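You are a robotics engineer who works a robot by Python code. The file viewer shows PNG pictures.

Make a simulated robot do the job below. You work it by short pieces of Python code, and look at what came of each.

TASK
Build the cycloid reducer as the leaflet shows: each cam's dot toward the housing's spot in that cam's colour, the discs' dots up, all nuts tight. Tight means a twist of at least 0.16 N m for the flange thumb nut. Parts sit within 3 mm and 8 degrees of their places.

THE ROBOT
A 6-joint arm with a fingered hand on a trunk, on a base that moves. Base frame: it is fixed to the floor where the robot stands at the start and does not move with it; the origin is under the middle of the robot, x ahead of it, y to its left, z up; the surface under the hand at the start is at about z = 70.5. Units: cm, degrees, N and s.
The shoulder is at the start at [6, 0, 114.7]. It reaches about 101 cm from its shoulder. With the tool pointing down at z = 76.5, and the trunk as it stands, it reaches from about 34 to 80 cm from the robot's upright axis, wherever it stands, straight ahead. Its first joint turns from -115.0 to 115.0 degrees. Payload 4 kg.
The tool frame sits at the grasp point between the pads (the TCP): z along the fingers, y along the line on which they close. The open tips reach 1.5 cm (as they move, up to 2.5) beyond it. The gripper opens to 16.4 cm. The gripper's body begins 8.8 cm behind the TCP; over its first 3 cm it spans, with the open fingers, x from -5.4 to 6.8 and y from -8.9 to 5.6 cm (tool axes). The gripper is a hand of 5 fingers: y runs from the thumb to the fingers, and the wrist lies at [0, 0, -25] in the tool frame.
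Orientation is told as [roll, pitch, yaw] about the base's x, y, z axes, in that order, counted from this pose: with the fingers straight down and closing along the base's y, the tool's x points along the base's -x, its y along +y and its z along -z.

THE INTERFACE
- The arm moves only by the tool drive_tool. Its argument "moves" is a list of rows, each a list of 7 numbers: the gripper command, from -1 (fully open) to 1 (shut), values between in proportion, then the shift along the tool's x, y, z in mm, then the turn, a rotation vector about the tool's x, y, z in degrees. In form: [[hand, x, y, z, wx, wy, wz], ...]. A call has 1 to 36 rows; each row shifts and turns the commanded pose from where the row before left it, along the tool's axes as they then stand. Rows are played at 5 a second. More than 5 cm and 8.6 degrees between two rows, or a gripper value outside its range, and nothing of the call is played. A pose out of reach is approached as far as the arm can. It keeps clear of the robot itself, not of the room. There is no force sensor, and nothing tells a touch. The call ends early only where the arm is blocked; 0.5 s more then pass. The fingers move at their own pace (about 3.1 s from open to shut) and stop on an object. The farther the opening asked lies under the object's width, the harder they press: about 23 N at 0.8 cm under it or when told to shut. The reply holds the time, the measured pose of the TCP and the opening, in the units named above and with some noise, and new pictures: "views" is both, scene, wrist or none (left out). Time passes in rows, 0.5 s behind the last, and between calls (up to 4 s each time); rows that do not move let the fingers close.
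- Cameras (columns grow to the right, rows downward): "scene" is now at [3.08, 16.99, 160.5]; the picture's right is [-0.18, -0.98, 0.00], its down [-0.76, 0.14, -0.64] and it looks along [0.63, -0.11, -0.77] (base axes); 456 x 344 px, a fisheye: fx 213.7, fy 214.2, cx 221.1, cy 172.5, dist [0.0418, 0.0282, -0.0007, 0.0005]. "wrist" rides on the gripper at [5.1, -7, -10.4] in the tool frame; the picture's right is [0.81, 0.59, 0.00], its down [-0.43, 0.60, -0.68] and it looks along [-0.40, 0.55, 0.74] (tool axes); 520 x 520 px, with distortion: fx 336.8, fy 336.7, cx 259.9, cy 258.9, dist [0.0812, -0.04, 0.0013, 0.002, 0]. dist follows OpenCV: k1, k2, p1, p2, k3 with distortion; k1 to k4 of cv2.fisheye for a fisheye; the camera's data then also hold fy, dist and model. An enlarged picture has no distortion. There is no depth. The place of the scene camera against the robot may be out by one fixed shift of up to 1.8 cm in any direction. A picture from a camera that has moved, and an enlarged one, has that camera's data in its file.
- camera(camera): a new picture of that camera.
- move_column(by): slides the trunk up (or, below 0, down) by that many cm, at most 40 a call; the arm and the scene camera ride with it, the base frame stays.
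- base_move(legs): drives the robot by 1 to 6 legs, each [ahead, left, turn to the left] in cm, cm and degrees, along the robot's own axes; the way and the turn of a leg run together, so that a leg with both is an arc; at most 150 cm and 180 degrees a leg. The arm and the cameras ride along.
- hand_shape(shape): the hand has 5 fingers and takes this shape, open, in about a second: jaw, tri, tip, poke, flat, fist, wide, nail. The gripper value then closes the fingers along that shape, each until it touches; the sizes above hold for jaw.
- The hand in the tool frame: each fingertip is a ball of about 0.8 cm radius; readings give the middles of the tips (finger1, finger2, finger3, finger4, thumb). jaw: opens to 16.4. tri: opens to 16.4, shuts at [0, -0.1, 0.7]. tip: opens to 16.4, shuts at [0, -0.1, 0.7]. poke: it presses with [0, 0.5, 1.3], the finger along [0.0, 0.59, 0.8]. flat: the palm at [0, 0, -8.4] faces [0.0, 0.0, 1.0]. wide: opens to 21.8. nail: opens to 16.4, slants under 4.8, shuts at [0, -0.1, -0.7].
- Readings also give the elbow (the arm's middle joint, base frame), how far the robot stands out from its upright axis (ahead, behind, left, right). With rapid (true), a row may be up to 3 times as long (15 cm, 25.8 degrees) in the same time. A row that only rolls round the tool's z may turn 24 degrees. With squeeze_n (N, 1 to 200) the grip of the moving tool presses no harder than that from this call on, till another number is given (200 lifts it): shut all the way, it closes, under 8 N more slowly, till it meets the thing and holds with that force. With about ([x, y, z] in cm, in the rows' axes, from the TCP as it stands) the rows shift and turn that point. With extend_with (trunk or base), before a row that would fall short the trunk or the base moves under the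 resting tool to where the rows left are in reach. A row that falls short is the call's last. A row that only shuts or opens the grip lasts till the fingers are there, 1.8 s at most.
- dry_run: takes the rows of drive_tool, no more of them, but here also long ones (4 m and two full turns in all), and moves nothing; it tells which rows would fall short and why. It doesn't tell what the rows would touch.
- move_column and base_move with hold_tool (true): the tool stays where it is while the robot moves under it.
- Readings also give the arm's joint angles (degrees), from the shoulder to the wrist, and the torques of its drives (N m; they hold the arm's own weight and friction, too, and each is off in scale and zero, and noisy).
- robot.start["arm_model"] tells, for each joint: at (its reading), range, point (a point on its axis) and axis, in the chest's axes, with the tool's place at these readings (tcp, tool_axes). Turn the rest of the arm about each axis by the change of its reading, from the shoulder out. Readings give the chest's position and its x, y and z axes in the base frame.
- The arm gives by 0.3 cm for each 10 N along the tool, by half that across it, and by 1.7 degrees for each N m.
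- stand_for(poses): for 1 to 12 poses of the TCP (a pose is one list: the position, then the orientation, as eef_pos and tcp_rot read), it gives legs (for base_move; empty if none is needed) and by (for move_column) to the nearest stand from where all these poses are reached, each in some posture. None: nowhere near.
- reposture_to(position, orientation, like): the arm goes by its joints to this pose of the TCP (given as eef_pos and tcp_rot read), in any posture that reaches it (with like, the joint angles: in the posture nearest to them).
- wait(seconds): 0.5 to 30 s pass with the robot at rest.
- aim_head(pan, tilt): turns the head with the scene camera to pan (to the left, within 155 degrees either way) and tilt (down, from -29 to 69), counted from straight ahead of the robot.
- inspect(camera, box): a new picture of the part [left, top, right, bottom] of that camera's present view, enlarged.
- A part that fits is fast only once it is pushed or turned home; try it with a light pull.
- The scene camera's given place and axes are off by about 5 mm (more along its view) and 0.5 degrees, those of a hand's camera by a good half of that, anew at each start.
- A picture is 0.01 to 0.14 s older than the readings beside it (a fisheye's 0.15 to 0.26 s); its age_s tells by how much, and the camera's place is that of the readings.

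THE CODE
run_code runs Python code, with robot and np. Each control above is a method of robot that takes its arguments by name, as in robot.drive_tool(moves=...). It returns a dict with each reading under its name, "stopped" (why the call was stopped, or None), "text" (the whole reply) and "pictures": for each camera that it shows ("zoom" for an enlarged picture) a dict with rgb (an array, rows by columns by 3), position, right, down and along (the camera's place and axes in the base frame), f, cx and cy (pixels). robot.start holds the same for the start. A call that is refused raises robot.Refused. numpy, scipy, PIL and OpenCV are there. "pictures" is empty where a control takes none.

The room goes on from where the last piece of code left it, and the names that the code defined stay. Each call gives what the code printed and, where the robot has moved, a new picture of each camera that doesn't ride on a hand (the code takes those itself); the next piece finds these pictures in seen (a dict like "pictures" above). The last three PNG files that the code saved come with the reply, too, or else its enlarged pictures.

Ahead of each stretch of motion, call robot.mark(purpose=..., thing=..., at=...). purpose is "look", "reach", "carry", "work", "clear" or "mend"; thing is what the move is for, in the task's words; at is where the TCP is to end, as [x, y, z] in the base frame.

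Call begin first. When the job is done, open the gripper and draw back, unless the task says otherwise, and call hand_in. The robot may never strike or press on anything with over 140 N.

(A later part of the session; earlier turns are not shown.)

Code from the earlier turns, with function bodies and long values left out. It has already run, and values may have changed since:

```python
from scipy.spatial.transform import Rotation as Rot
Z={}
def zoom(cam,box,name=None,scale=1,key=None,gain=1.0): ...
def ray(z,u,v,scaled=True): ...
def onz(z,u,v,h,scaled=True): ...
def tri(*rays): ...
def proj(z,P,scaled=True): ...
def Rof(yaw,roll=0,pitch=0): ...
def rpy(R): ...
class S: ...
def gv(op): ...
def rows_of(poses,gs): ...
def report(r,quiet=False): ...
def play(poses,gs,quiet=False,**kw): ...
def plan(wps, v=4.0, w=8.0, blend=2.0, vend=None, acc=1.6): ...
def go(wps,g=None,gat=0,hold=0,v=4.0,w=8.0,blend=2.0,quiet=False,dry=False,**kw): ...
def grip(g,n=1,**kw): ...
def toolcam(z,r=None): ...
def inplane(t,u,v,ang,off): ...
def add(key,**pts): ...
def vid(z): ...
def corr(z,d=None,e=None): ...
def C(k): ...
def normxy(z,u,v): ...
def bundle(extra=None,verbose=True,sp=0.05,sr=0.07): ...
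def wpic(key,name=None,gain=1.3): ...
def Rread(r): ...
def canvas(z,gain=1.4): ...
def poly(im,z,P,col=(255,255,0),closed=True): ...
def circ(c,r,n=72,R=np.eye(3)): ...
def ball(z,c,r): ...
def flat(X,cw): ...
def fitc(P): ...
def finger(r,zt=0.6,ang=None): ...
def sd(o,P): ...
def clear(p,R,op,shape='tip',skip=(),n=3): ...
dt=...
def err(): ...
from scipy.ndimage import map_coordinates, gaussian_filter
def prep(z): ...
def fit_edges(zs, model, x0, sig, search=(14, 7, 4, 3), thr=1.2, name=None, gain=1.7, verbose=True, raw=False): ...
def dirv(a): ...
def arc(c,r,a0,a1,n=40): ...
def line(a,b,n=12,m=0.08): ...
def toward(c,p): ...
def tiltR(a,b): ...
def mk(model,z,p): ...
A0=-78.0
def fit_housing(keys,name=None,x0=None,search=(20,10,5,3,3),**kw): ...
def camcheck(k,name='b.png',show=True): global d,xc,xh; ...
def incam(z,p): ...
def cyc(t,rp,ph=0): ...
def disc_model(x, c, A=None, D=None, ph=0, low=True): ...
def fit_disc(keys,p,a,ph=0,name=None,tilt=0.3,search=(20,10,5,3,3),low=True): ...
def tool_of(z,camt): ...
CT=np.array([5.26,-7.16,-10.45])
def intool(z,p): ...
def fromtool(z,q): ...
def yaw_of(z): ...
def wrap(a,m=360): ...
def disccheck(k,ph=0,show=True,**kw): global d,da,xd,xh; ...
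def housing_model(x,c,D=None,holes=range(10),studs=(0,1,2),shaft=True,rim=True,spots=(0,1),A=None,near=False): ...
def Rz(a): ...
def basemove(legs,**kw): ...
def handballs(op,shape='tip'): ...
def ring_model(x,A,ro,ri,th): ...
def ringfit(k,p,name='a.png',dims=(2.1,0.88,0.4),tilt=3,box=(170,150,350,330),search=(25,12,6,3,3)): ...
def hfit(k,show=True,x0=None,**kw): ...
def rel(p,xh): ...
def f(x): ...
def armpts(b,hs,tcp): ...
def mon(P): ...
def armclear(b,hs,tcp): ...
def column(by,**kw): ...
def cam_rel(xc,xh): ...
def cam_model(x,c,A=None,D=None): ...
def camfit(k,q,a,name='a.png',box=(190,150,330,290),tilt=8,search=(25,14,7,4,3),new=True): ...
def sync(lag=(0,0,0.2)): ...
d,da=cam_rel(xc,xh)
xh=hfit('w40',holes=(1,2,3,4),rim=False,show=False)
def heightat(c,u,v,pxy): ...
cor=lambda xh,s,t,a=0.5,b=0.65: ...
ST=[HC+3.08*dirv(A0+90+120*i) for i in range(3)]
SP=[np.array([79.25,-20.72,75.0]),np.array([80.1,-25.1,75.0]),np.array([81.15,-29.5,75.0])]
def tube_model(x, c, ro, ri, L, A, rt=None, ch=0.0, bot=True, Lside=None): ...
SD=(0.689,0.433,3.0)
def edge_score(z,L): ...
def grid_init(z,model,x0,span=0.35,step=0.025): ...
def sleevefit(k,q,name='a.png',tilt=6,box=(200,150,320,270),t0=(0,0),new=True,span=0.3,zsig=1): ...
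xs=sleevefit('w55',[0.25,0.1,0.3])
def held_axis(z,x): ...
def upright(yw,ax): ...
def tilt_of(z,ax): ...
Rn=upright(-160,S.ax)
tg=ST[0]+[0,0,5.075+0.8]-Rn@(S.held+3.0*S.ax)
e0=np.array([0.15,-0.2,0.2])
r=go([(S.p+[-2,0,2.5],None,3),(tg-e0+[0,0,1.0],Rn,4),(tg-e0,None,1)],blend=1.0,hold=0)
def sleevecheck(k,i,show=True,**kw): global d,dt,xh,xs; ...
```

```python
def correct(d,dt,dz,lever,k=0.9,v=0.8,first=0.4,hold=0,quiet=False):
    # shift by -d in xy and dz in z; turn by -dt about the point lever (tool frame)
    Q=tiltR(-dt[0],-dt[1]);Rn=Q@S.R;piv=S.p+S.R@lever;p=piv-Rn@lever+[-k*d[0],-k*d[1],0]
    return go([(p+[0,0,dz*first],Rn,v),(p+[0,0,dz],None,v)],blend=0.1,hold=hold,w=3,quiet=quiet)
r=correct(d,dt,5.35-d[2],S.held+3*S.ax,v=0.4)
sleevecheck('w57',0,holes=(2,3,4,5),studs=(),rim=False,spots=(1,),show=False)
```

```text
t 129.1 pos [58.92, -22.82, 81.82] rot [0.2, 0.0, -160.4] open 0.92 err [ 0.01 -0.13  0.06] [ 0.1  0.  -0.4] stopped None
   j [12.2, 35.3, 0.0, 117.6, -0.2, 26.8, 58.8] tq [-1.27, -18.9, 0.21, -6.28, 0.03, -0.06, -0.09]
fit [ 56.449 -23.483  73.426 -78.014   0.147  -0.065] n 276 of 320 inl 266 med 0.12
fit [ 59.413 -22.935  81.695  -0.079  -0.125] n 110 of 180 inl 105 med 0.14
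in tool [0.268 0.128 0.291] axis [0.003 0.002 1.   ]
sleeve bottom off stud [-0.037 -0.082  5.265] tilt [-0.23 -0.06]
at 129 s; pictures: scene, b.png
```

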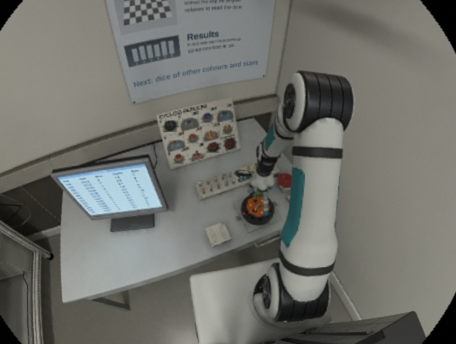

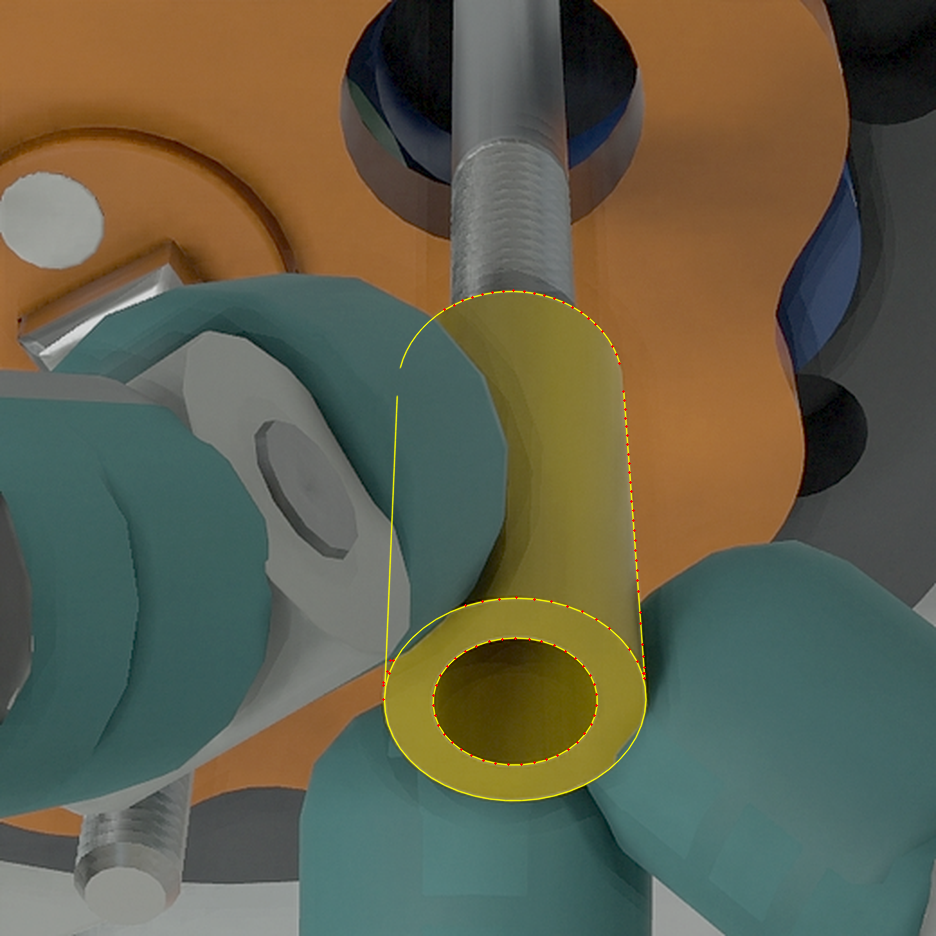

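```python
r=go([(S.p+[-0.6*d[0],-0.8*d[1],-0.08],None,0.25),(S.p+[-0.6*d[0],-0.8*d[1],4.4-d[2]],None,0.35)],blend=0)
sleevecheck('w58',0,holes=(2,3,4,5),studs=(),rim=False,spots=(1,),show=False)
```

```text
t 130.2 pos [59.13, -22.85, 81.0] rot [0.2, 0.0, -160.4] open 0.92 err [ 0.19 -0.22  0.1 ] [ 0.1  0.  -0.4] stopped None
   j [12.1, 36.7, 0.0, 117.0, -0.1, 26.0, 58.9] tq [-0.87, -19.28, 0.09, -6.22, 0.11, -0.12, -0.14]
fit [ 56.4   -23.599  73.276 -77.894   0.039  -0.033] n 270 of 320 inl 260 med 0.12
fit [ 59.539 -22.927  80.605  -0.181   1.081] n 107 of 180 inl 105 med 0.14
in tool [0.276 0.131 0.291] axis [-0.017 -0.004  1.   ]
sleeve bottom off stud [0.073 0.019 4.328] tilt [-0.22  1.11]
at 130 s; pictures: scene, b.png
```

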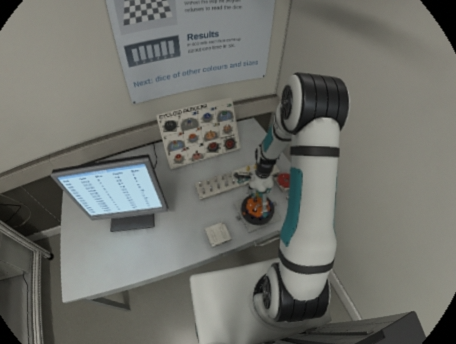

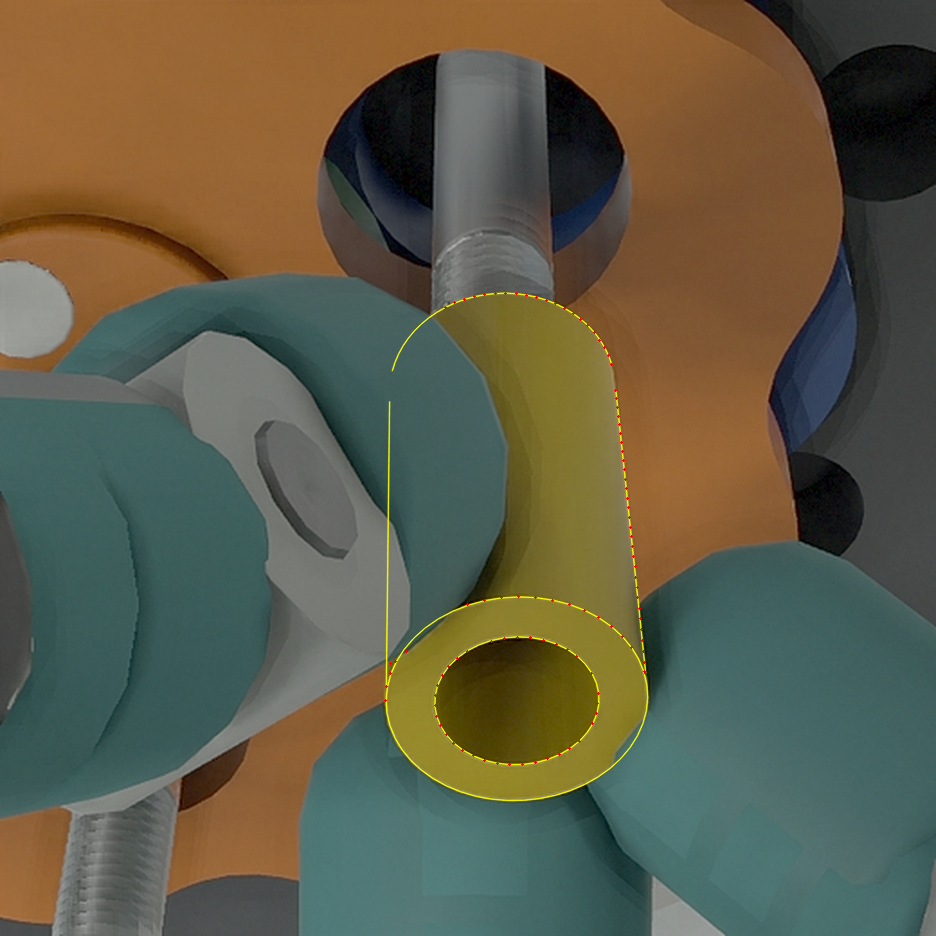

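```python
xd=fit_disc(['w56_h','w56_t'],np.array([56.437,-23.509,73.272])+0.3*dirv(102)+[0,0,2.2],A0,ph=180,search=(8,4,3));print('orange',xd[:3]-[56.437,-23.509,73.272]-0.3*dirv(102),xd[3]+77.916)
r=go([(S.p+[-0.11,-0.02,-0.4],None,0.5),(S.p+[-0.11,-0.02,1.8-d[2]],None,0.7)],blend=0.1)
sleevecheck('w59',0,holes=(2,3,4,5),studs=(),rim=False,spots=(1,),show=False)
```

```text
fit [ 56.379 -23.284  75.482 -78.094  -0.015  -0.019] n 502 of 822 inl 433 med 0.17
orange [ 0.004 -0.069  2.21 ] -0.1775890886468119
t 131.4 pos [58.99, -22.9, 78.52] rot [0.2, 0.1, -160.4] open 0.94 err [ 0.16 -0.25  0.15] [ 0.2 -0.1 -0.4] stopped None
   j [12.1, 40.0, 0.0, 116.5, -0.2, 23.2, 58.9] tq [-0.73, -18.42, 0.15, -5.42, 0.12, 0.29, -0.13]
fit [ 56.471 -23.441  73.295 -77.997   0.054  -0.149] n 265 of 320 inl 254 med 0.12
fit [ 59.434 -22.744  78.306  -0.462  -0.591] n 106 of 180 inl 101 med 0.1
in tool [0.317 0.144 0.266] axis [0.007 0.009 1.   ]
sleeve bottom off stud [-0.014  0.034  2.003] tilt [-0.52 -0.44]
at 131 s; pictures: scene, b.png
```

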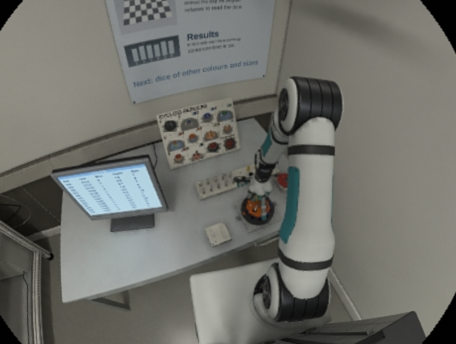

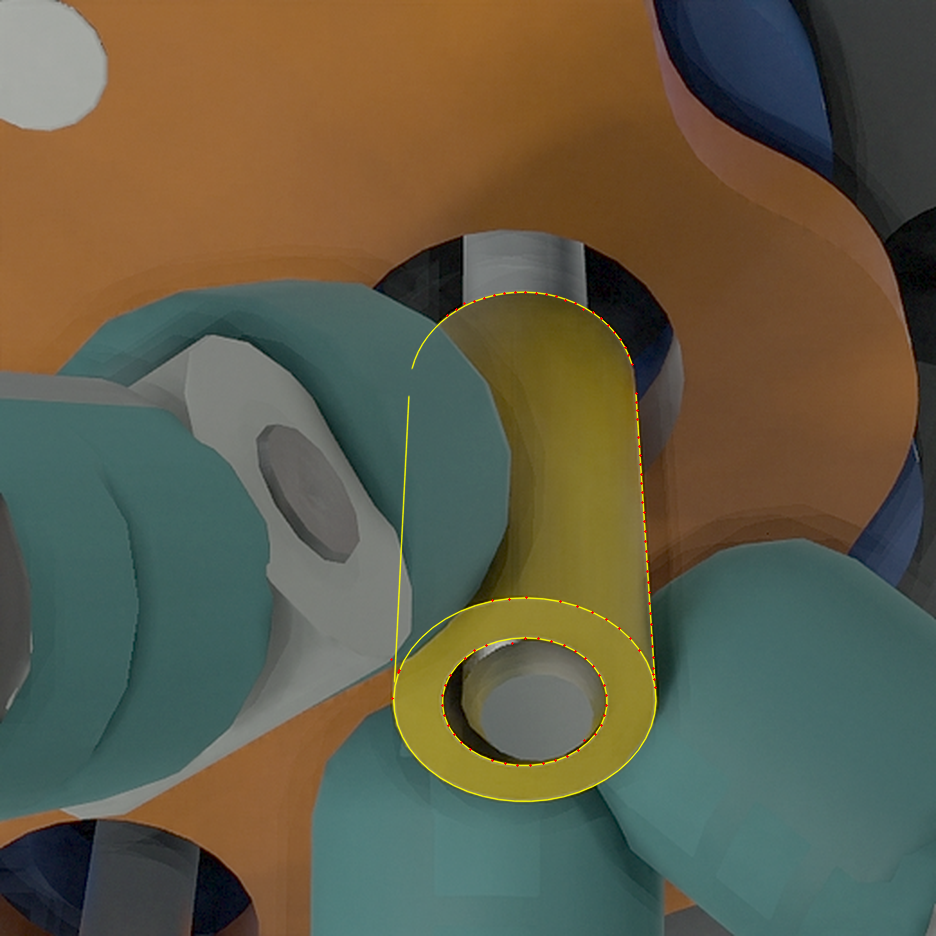

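```python
r=go([(S.p+[0.04,-0.01,0.68-d[2]],None,0.5)])
sleevecheck('w60',0,holes=(2,3,4,5),studs=(),rim=False,spots=(1,),show=False)
robot.mark(purpose='clear',thing='sleeve',at=[S.p[0],S.p[1],81])
r=play([(S.p+[0,0,0.05],S.R.copy())]*2,[gv(2.8)]*2,squeeze_n=200);print(r['fingertips'])
zoom('wrist',[180,130,340,290],'a.png',1.8,key='w61_s',gain=1.5)
```

```text
t 132.4 pos [59.01, -22.84, 77.39] rot [0.2, 0.0, -160.4] open 1.1 err [ 0.14 -0.18  0.34] [ 0.1  0.  -0.4] stopped None
   j [12.2, 41.9, 0.0, 115.6, -0.1, 22.2, 58.9] tq [-1.65, -19.37, 0.18, -6.15, -0.04, -0.05, -0.06]
fit [ 56.409 -23.54   73.208 -77.973   0.036  -0.143] n 244 of 320 inl 234 med 0.12
fit [ 59.395 -22.904  77.069  -6.184  -0.158] n 85 of 180 inl 60 med 0.38
in tool [0.288 0.076 0.177] axis [-0.033  0.101  0.994]
sleeve bottom off stud [-0.016 -0.328  0.871] tilt [-6.22 -0.02]
t 134.0 pos [59.03, -22.81, 77.33] rot [0.2, 0.0, -160.4] open 2.8 err [ 0.16 -0.15  0.23] [ 0.1  0.  -0.4] stopped None
   j [12.2, 41.7, 0.0, 115.7, -0.1, 22.3, 58.8] tq [-1.15, -19.52, 0.27, -5.65, 0.08, 0.03, -0.08]
[[10.88, -3.49, -0.79], [1.4, 1.79, 0.72], [-1.36, 1.83, 0.69], [-11.3, -3.7, -1.13], [-0.06, -2.16, 0.65]]
at 134 s; pictures: scene, b.png, a.png
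```

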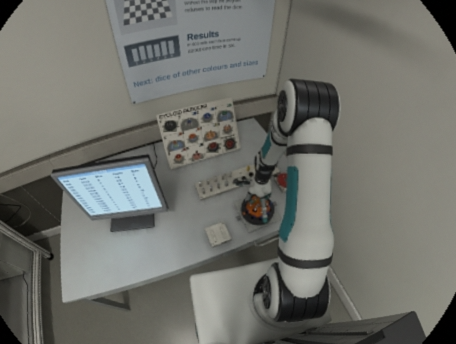

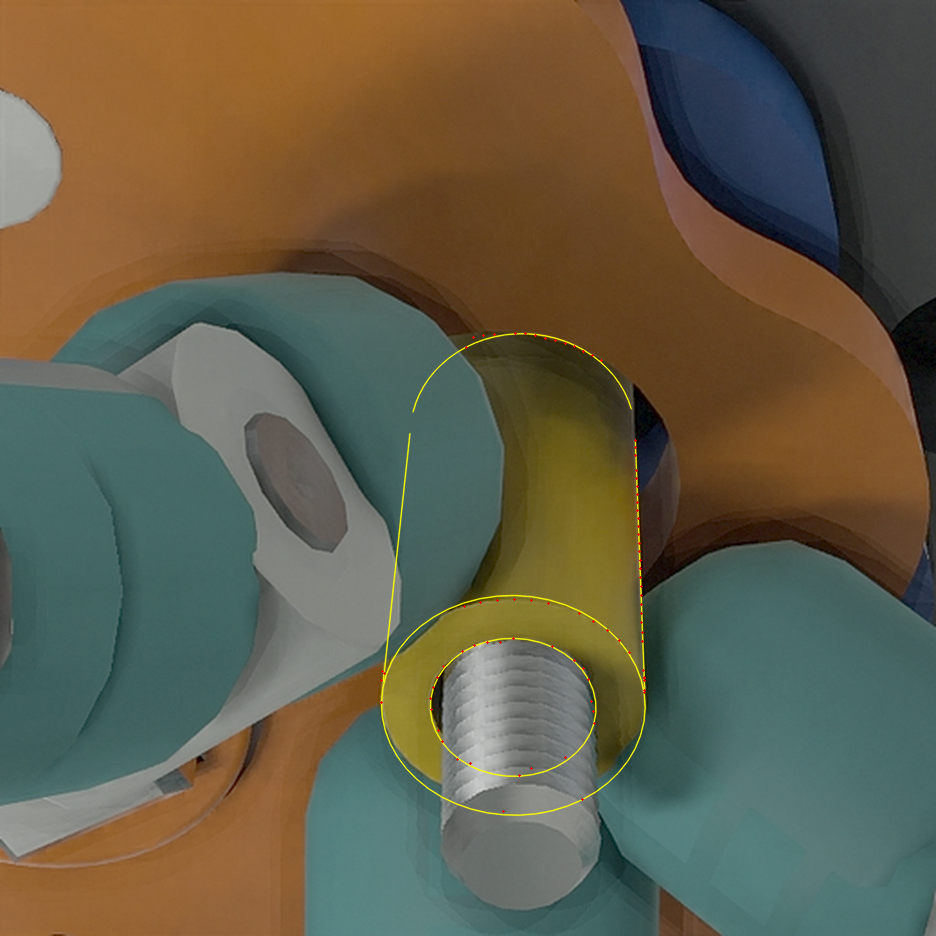

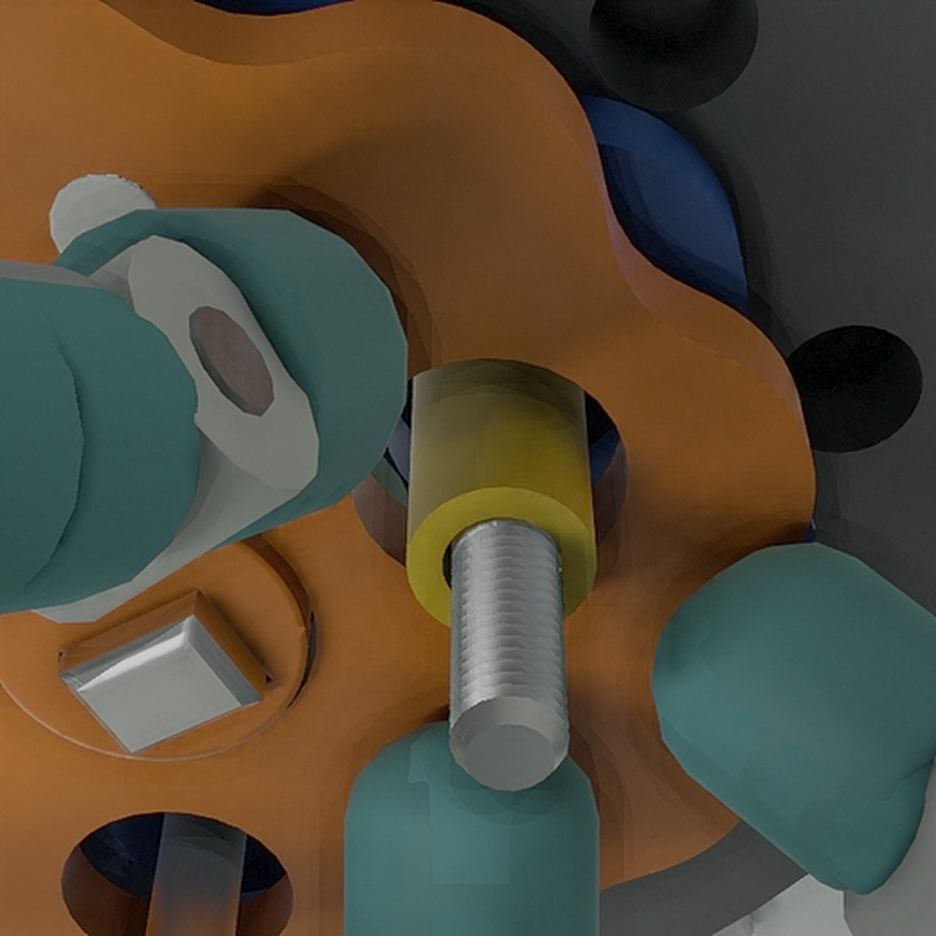

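```python
def sleeve_height(k,i,name='b.png',box=None,**kw):
    global xh
    xh=hfit(k,show=False,**kw);c0=xh[:3]+3.08*dirv(xh[3]+90+120*i);zz=Z[k+'_h']
    wv=dict(robot.camera(camera='wrist')['pictures']['wrist']);wv['cam']='wrist';u=proj(corr(wv),c0+[0,0,3.3])[0]
    z=zoom('wrist',[u[0]-45,u[1]-45,u[0]+45,u[1]+45],None,1.8,key=k+'_s');A=toward(corr(z),c0)
    m=lambda x,c:[arc(x,0.689,A-130,A+130,50),arc(x,0.433,A-80,A+80,20)]
    hs=np.arange(2.8,4.2,0.02);sc=[edge_score(z,m(c0+[0,0,h],None)) for h in hs];h=hs[int(np.argmax(sc))]
    x=fit_edges(z,m,c0+[0,0,h],[.03,.03,1],search=(8,4,3),name=name);print('sleeve top',(x-c0).round(3))
sleeve_height('w61',0,holes=(2,3,4,5),studs=(0,),rim=False,spots=(1,))
```

```text
fit [ 56.564 -23.532  73.277 -77.902   0.018  -0.03 ] n 260 of 360 inl 249 med 0.11
fit [ 59.564 -22.847  76.344] n 67 of 70 inl 57 med 0.18
sleeve top [-0.012  0.039  3.067]
at 134 s; pictures: b.png
```

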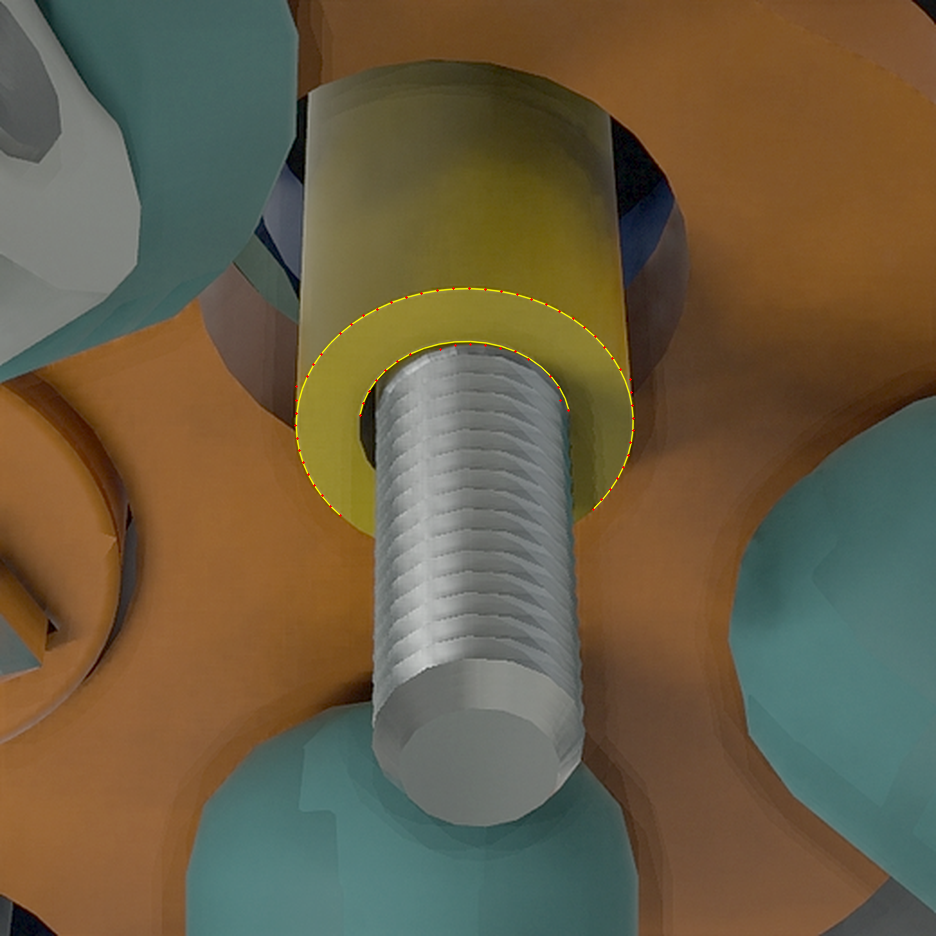

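```python
def reach_sleeve(j,k):
    robot.mark(purpose='reach',thing='sleeve',at=[SP[j][0],SP[j][1],75.3])
    e0=np.array([0.2,-0.3,0.25]);tg=SP[j]-Rof(-168)@[0.15,0.08,0]
    r=go([(np.r_[S.p[:2],80.8],None,2),(np.r_[tg[:2],80.8]-e0,Rof(-168),4),(np.r_[tg[:2],77.3]-e0,None,2)],g=gv(2.8),blend=1.5)
    z=zoom('wrist',[200,140,320,260],None,1.8,key=k)
    xs=sleevefit(k,intool(z,np.r_[SP[j][:2],74.98]),new=False,tilt=0.3,span=0.45);q=intool(z,xs[:3]);mv=S.R@(q-[0.15,0.08,0.35])
    return mv
mv=reach_sleeve(1,'w62');print(mv)
```

```text
t 136.8 pos [79.9, -25.25, 77.47] rot [-0.1, 0.2, -168.4] open 2.76 err [ 0.16 -0.5   0.42] [ 0.1 -0.2 -0.4] stopped None
   j [10.6, 64.2, 0.0, 67.2, 0.1, 48.3, 68.3] tq [-1.01, -27.28, 0.11, -8.65, 0.1, -0.07, -0.13]
fit [ 80.219 -25.037  74.865  -0.16    0.102] n 146 of 180 inl 141 med 0.15
in tool [ 0.251 -0.112  2.488] axis [0.    0.006 1.   ]
[ 0.059  0.209 -2.138]
at 137 s; pictures: scene, a.png
```

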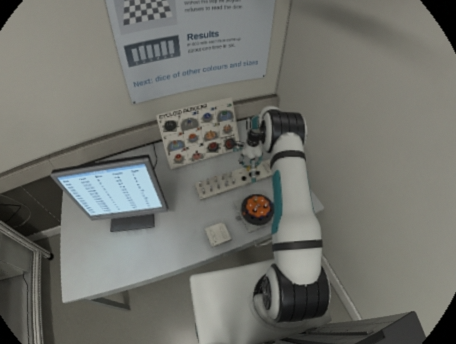

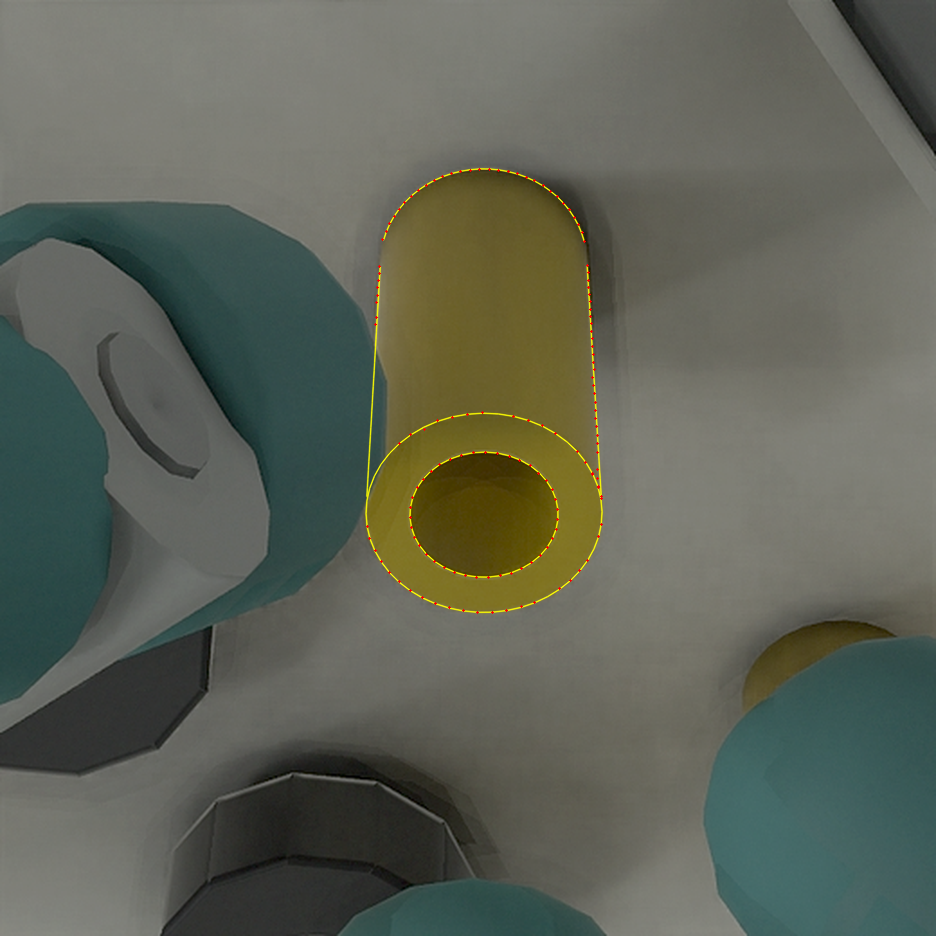

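```python
def pick_sleeve(mv,k):
    r=go([(S.p+[mv[0]*0.85,mv[1]*0.85,-0.6],None,0.8),(S.p+[mv[0]*0.85,mv[1]*0.85,mv[2]],None,0.8)],blend=0.2,quiet=True)
    r=grip(1.0,n=4,squeeze_n=7);print(r['fingertips'])
    xs=sleevefit(k,[0.2,0.1,0.35],name='c.png');S.held,S.ax=held_axis(Z[k],xs)
    return np.linalg.norm(S.held-[0.15,0.08,0.35])<0.45 and S.ax[2]>0.993
def carry_sleeve(i,yw):
    robot.mark(purpose='carry',thing='sleeve',at=[ST[i][0],ST[i][1],77.3])
    Rn=Rof(yw);tg=ST[i]+[0,0,5.075+0.9]-Rn@(S.held+[0,0,3.0]);e0=np.array([0.15,-0.15,0.2])
    r=go([(S.p+[0,0,1.2],None,0.6),(S.p+[0,0,4.0],None,2),(np.r_[S.p[:2]+[-3,0],82.8],None,3),(tg-e0+[0,0,1.0],Rn,4),(tg-e0,None,1)],blend=1.0,hold=0)
def sleevecheck(k,i,show=True,span=0.1,**kw):
    global xh,xs,d,dt
    xh=hfit(k,show=show,**kw);z=Z[k+'_h']
    xs=sleevefit(k+'_s',S.held,name='b.png',t0=tilt_of(z,S.ax),span=span);S.held,S.ax=held_axis(z,xs)
    d=rel(xs[:3]+tiltR(xs[3],xs[4])@[0,0,-3.0],xh)-3.08*dirv(xh[3]+90+120*i);dt=xs[3:]-xh[4:];print('sleeve bottom off stud',d.round(3),'tilt',dt.round(2))
ok=pick_sleeve(mv,'w63');print(ok)
if ok:
    carry_sleeve(1,-145);sleevecheck('w64',1,span=0.25,holes=(3,4,5,6),studs=(0,),rim=False,spots=(1,))
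```

```text
t 139.8 pos [79.83, -25.04, 75.09] rot [-0.1, 0.2, -168.4] open 0.77 err [ 0.04 -0.46  0.18] [ 0.1 -0.2 -0.4] stopped None
   j [10.4, 66.9, 0.0, 65.8, 0.1, 47.1, 68.5] tq [-1.25, -26.72, 0.27, -8.58, 0.02, -0.01, -0.09]
[[9.91, -3.24, 0.05], [0.72, 1.09, 0.66], [-0.75, 0.9, 0.56], [-10.1, -3.29, -0.09], [0.02, -1.26, 0.64]]
fit [ 80.324 -24.891  74.944  -2.344   1.857] n 115 of 180 inl 111 med 0.18
in tool [ 0.257 -0.062  0.197] axis [-0.039  0.036  0.999]
True
t 143.1 pos [54.07, -21.16, 82.54] rot [-0.3, 0.1, -145.1] open 0.85 err [0.06 0.12 0.22] [ 0.3  0.1 -0.1] stopped None
   j [11.8, 30.1, 0.0, 126.7, 1.1, 23.2, 42.9] tq [-0.84, -16.92, 0.23, -5.52, 0.02, 0.15, -0.06]
fit [ 56.472 -23.475  73.322 -77.957   0.073  -0.061] n 292 of 360 inl 285 med 0.13
fit [ 54.478 -21.146  82.22   -3.532   3.562] n 104 of 180 inl 101 med 0.2
in tool [ 0.271 -0.036  0.202] axis [-0.087  0.024  0.996]
sleeve bottom off stud [-0.112 -0.136  5.909] tilt [-3.6   3.62]
at 143 s; pictures: scene, c.png, a.png, b.png
```

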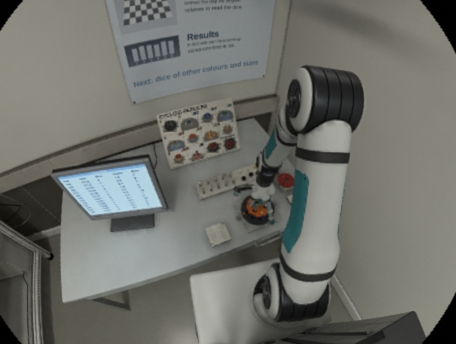

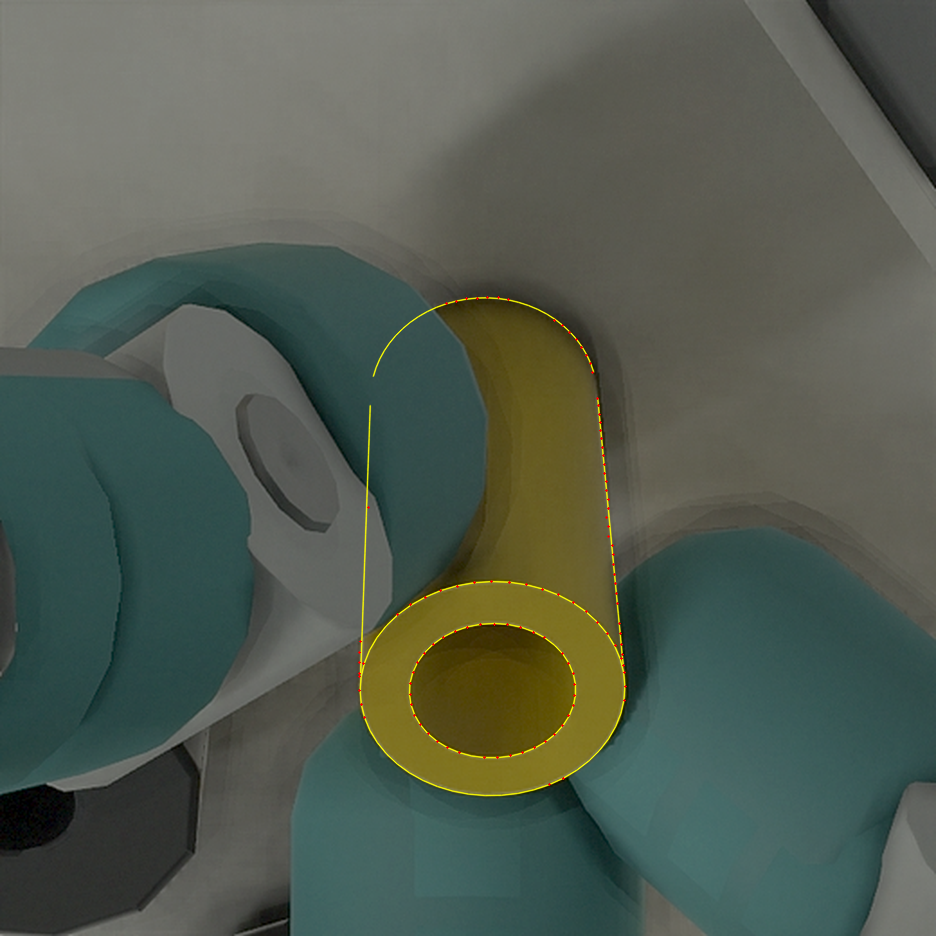

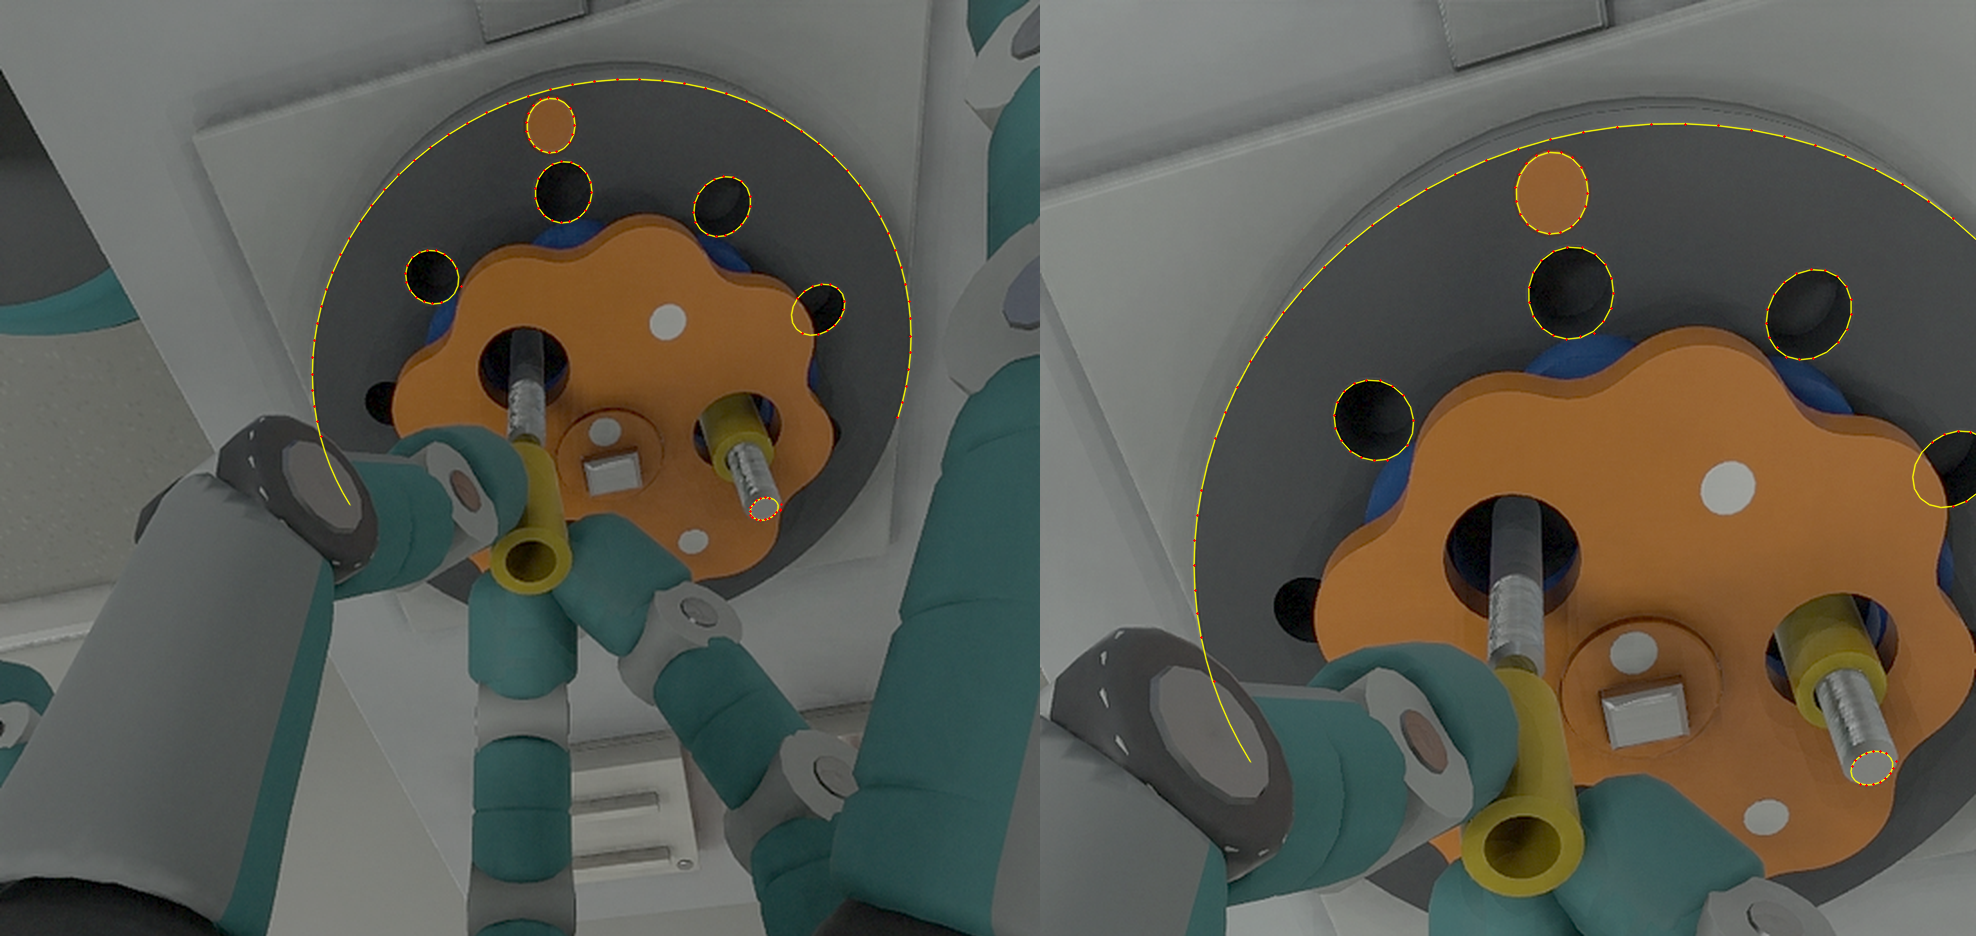

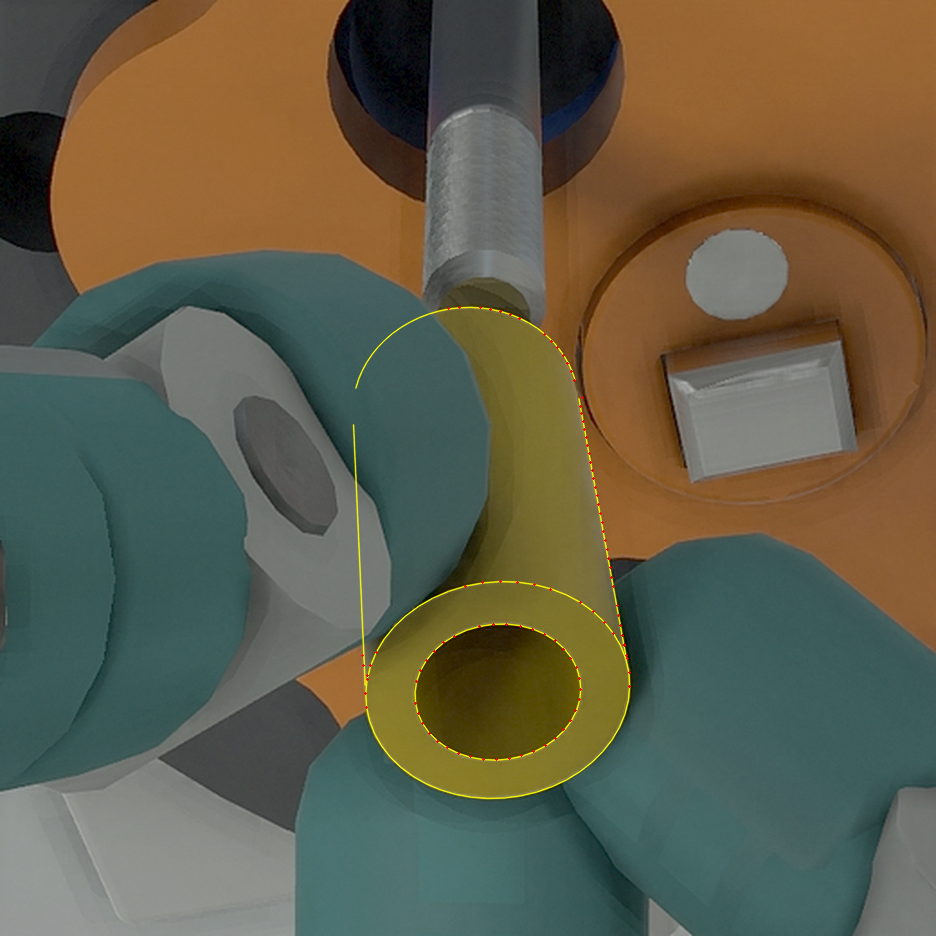

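```python
kw1=dict(holes=(3,4,5,6),studs=(0,),rim=False,spots=(1,),show=False)
r=correct(d,dt,5.35-d[2],S.held+3*S.ax,v=0.4,hold=1)
sleevecheck('w65',1,**kw1)
```

```text
t 144.2 pos [53.95, -21.4, 81.82] rot [-1.0, 5.2, -145.3] open 0.76 err [ 0.04 -0.04  0.07] [ 0.2 -0.1 -0.3] stopped None
   j [14.5, 30.1, 0.0, 128.9, 14.4, 18.8, 27.7] tq [-1.7, -16.7, 0.4, -5.5, 0.07, -0.05, -0.02]
fit [ 56.479 -23.424  73.263 -77.928   0.016  -0.025] n 299 of 360 inl 287 med 0.12
fit [ 54.365 -21.205  81.592  -1.764  -0.8  ] n 105 of 180 inl 101 med 0.17
in tool [ 0.277 -0.064  0.236] axis [-0.093  0.053  0.994]
sleeve bottom off stud [-0.006 -0.159  5.331] tilt [-1.78 -0.78]
at 144 s; pictures: scene, b.png
```

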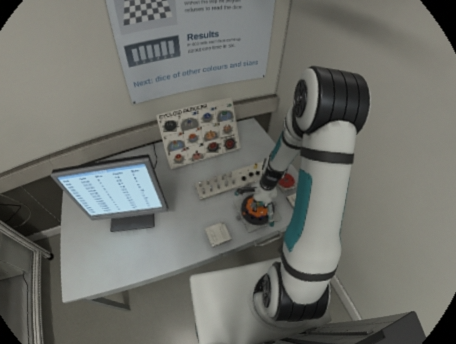

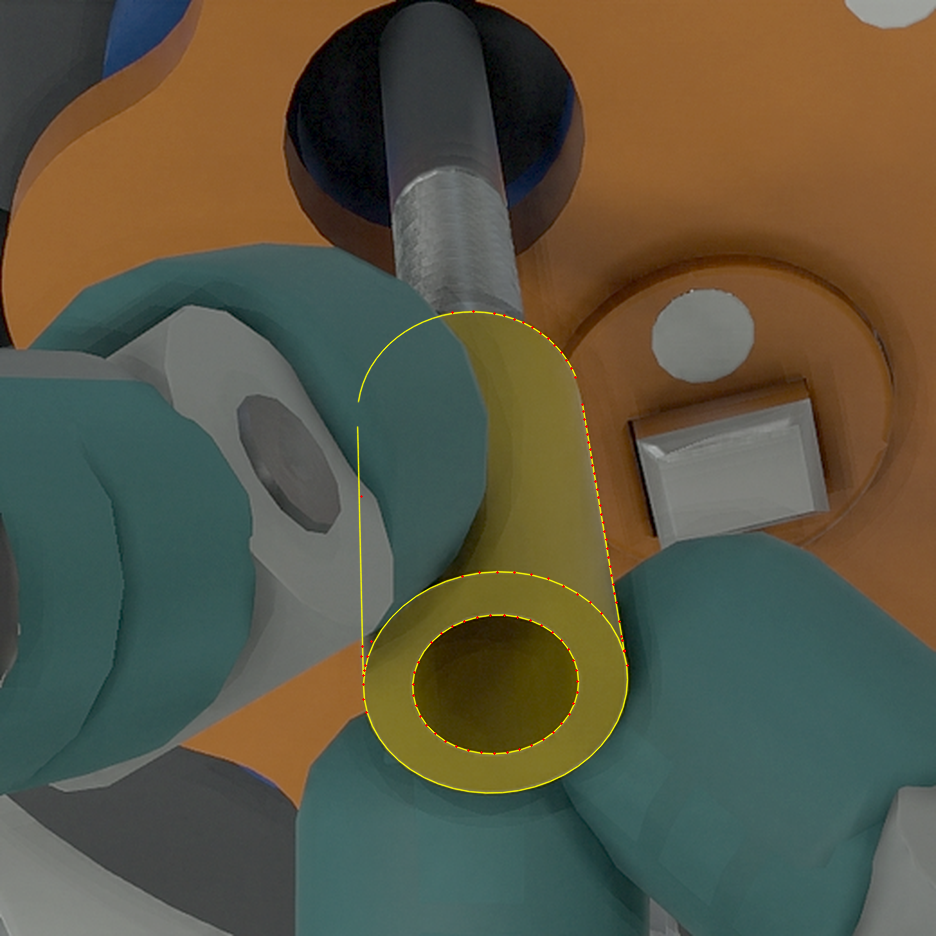

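```python
r=go([(S.p+[-0.06,0.14,-0.08],None,0.25),(S.p+[-0.06,0.14,4.6-d[2]],None,0.3)],blend=0)
sleevecheck('w66',1,**kw1)
```

```text
t 145.1 pos [54.03, -21.37, 81.08] rot [-0.9, 5.2, -145.3] open 0.76 err [ 0.18 -0.15  0.06] [ 0.1 -0.1 -0.3] stopped None
   j [14.5, 31.2, 0.0, 128.6, 15.1, 17.9, 27.0] tq [-1.36, -16.4, 0.27, -5.01, 0.13, -0.14, -0.13]
fit [ 56.39  -23.512  73.433 -77.857  -0.152   0.08 ] n 289 of 360 inl 279 med 0.13
fit [ 54.308 -21.241  81.099  -0.359  -1.3  ] n 110 of 180 inl 106 med 0.18
in tool [ 0.27  -0.061  0.224] axis [-0.072  0.037  0.997]
sleeve bottom off stud [ 0.046 -0.044  4.67 ] tilt [-0.21 -1.38]
at 145 s; pictures: scene, b.png
```

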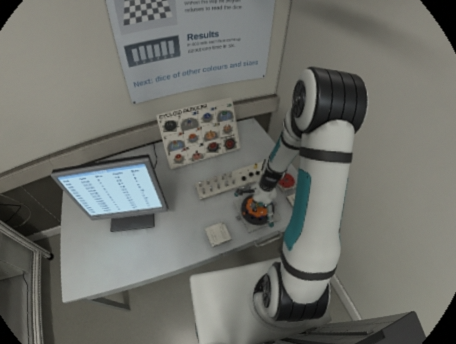

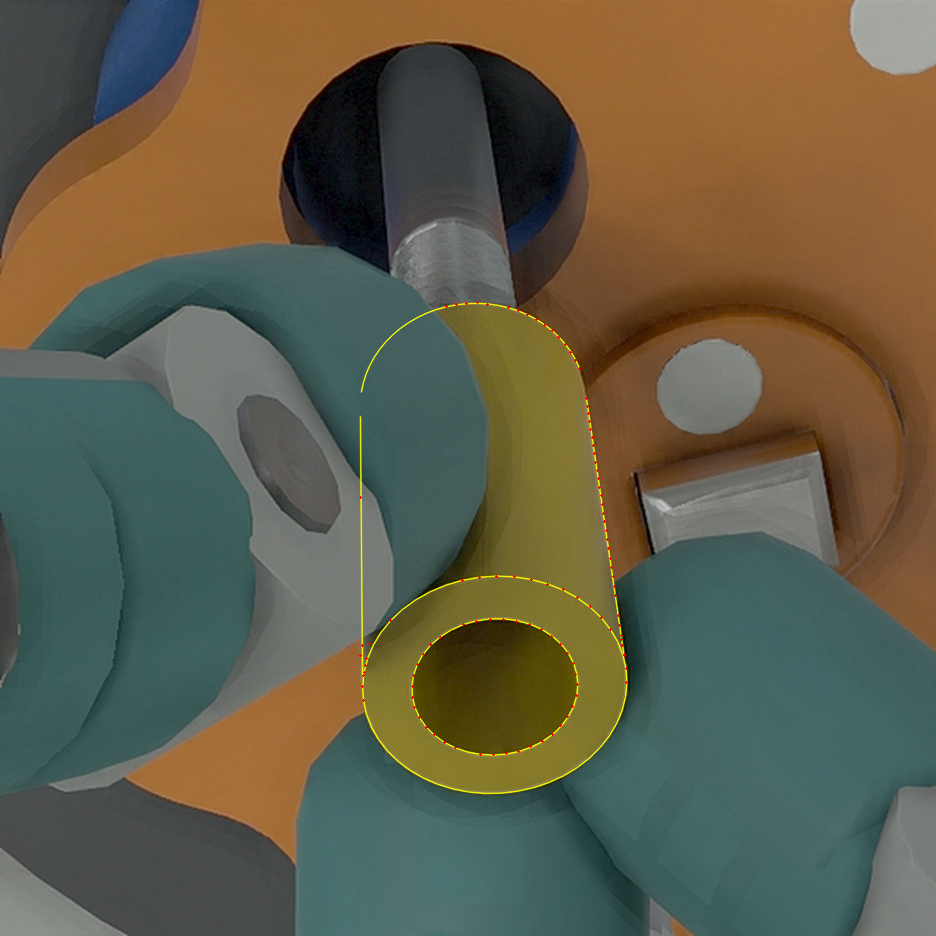

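```python
def finish_sleeve(i,k,zb,**kw):
    top=d+tiltR(*dt)@[0,0,3.0]
    r=go([(S.p+[-top[0],-top[1],-0.4],None,0.5),(S.p+[-top[0],-top[1],zb-d[2]],None,0.8)],blend=0.1)
    zoom('wrist',[180,130,340,290],'a.png',1.8,gain=1.5)
    robot.mark(purpose='clear',thing='sleeve',at=[S.p[0],S.p[1],81])
    r=play([(S.p+[0,0,0.03],S.R.copy())]*2,[gv(2.8)]*2,squeeze_n=200)
    kw.pop('show',None);sleeve_height(k,i,**kw)
finish_sleeve(1,'w67',0.95,**kw1)
```

```text
t 146.8 pos [53.95, -21.2, 77.47] rot [-0.9, 5.2, -145.3] open 0.76 err [ 0.07 -0.02  0.17] [ 0.1 -0.1 -0.3] stopped None
   j [14.3, 37.2, 0.0, 127.2, 19.9, 13.5, 22.1] tq [-1.71, -16.48, 0.22, -2.66, 0.13, 0.67, -0.12]
t 148.7 pos [53.86, -21.19, 77.54] rot [-1.0, 5.2, -145.3] open 2.75 err [-0.02 -0.01  0.21] [ 0.2 -0.1 -0.3] stopped None
   j [14.3, 37.2, 0.0, 127.3, 19.9, 13.5, 22.1] tq [-1.31, -17.26, 0.32, -4.61, 0.05, 0.03, -0.09]
fit [ 56.394 -23.576  73.334 -77.906  -0.068  -0.047] n 233 of 360 inl 228 med 0.12
fit [ 54.344 -21.244  76.41 ] n 63 of 70 inl 53 med 0.13
sleeve top [0.014 0.047 3.076]
at 149 s; pictures: scene, a.png, b.png
```

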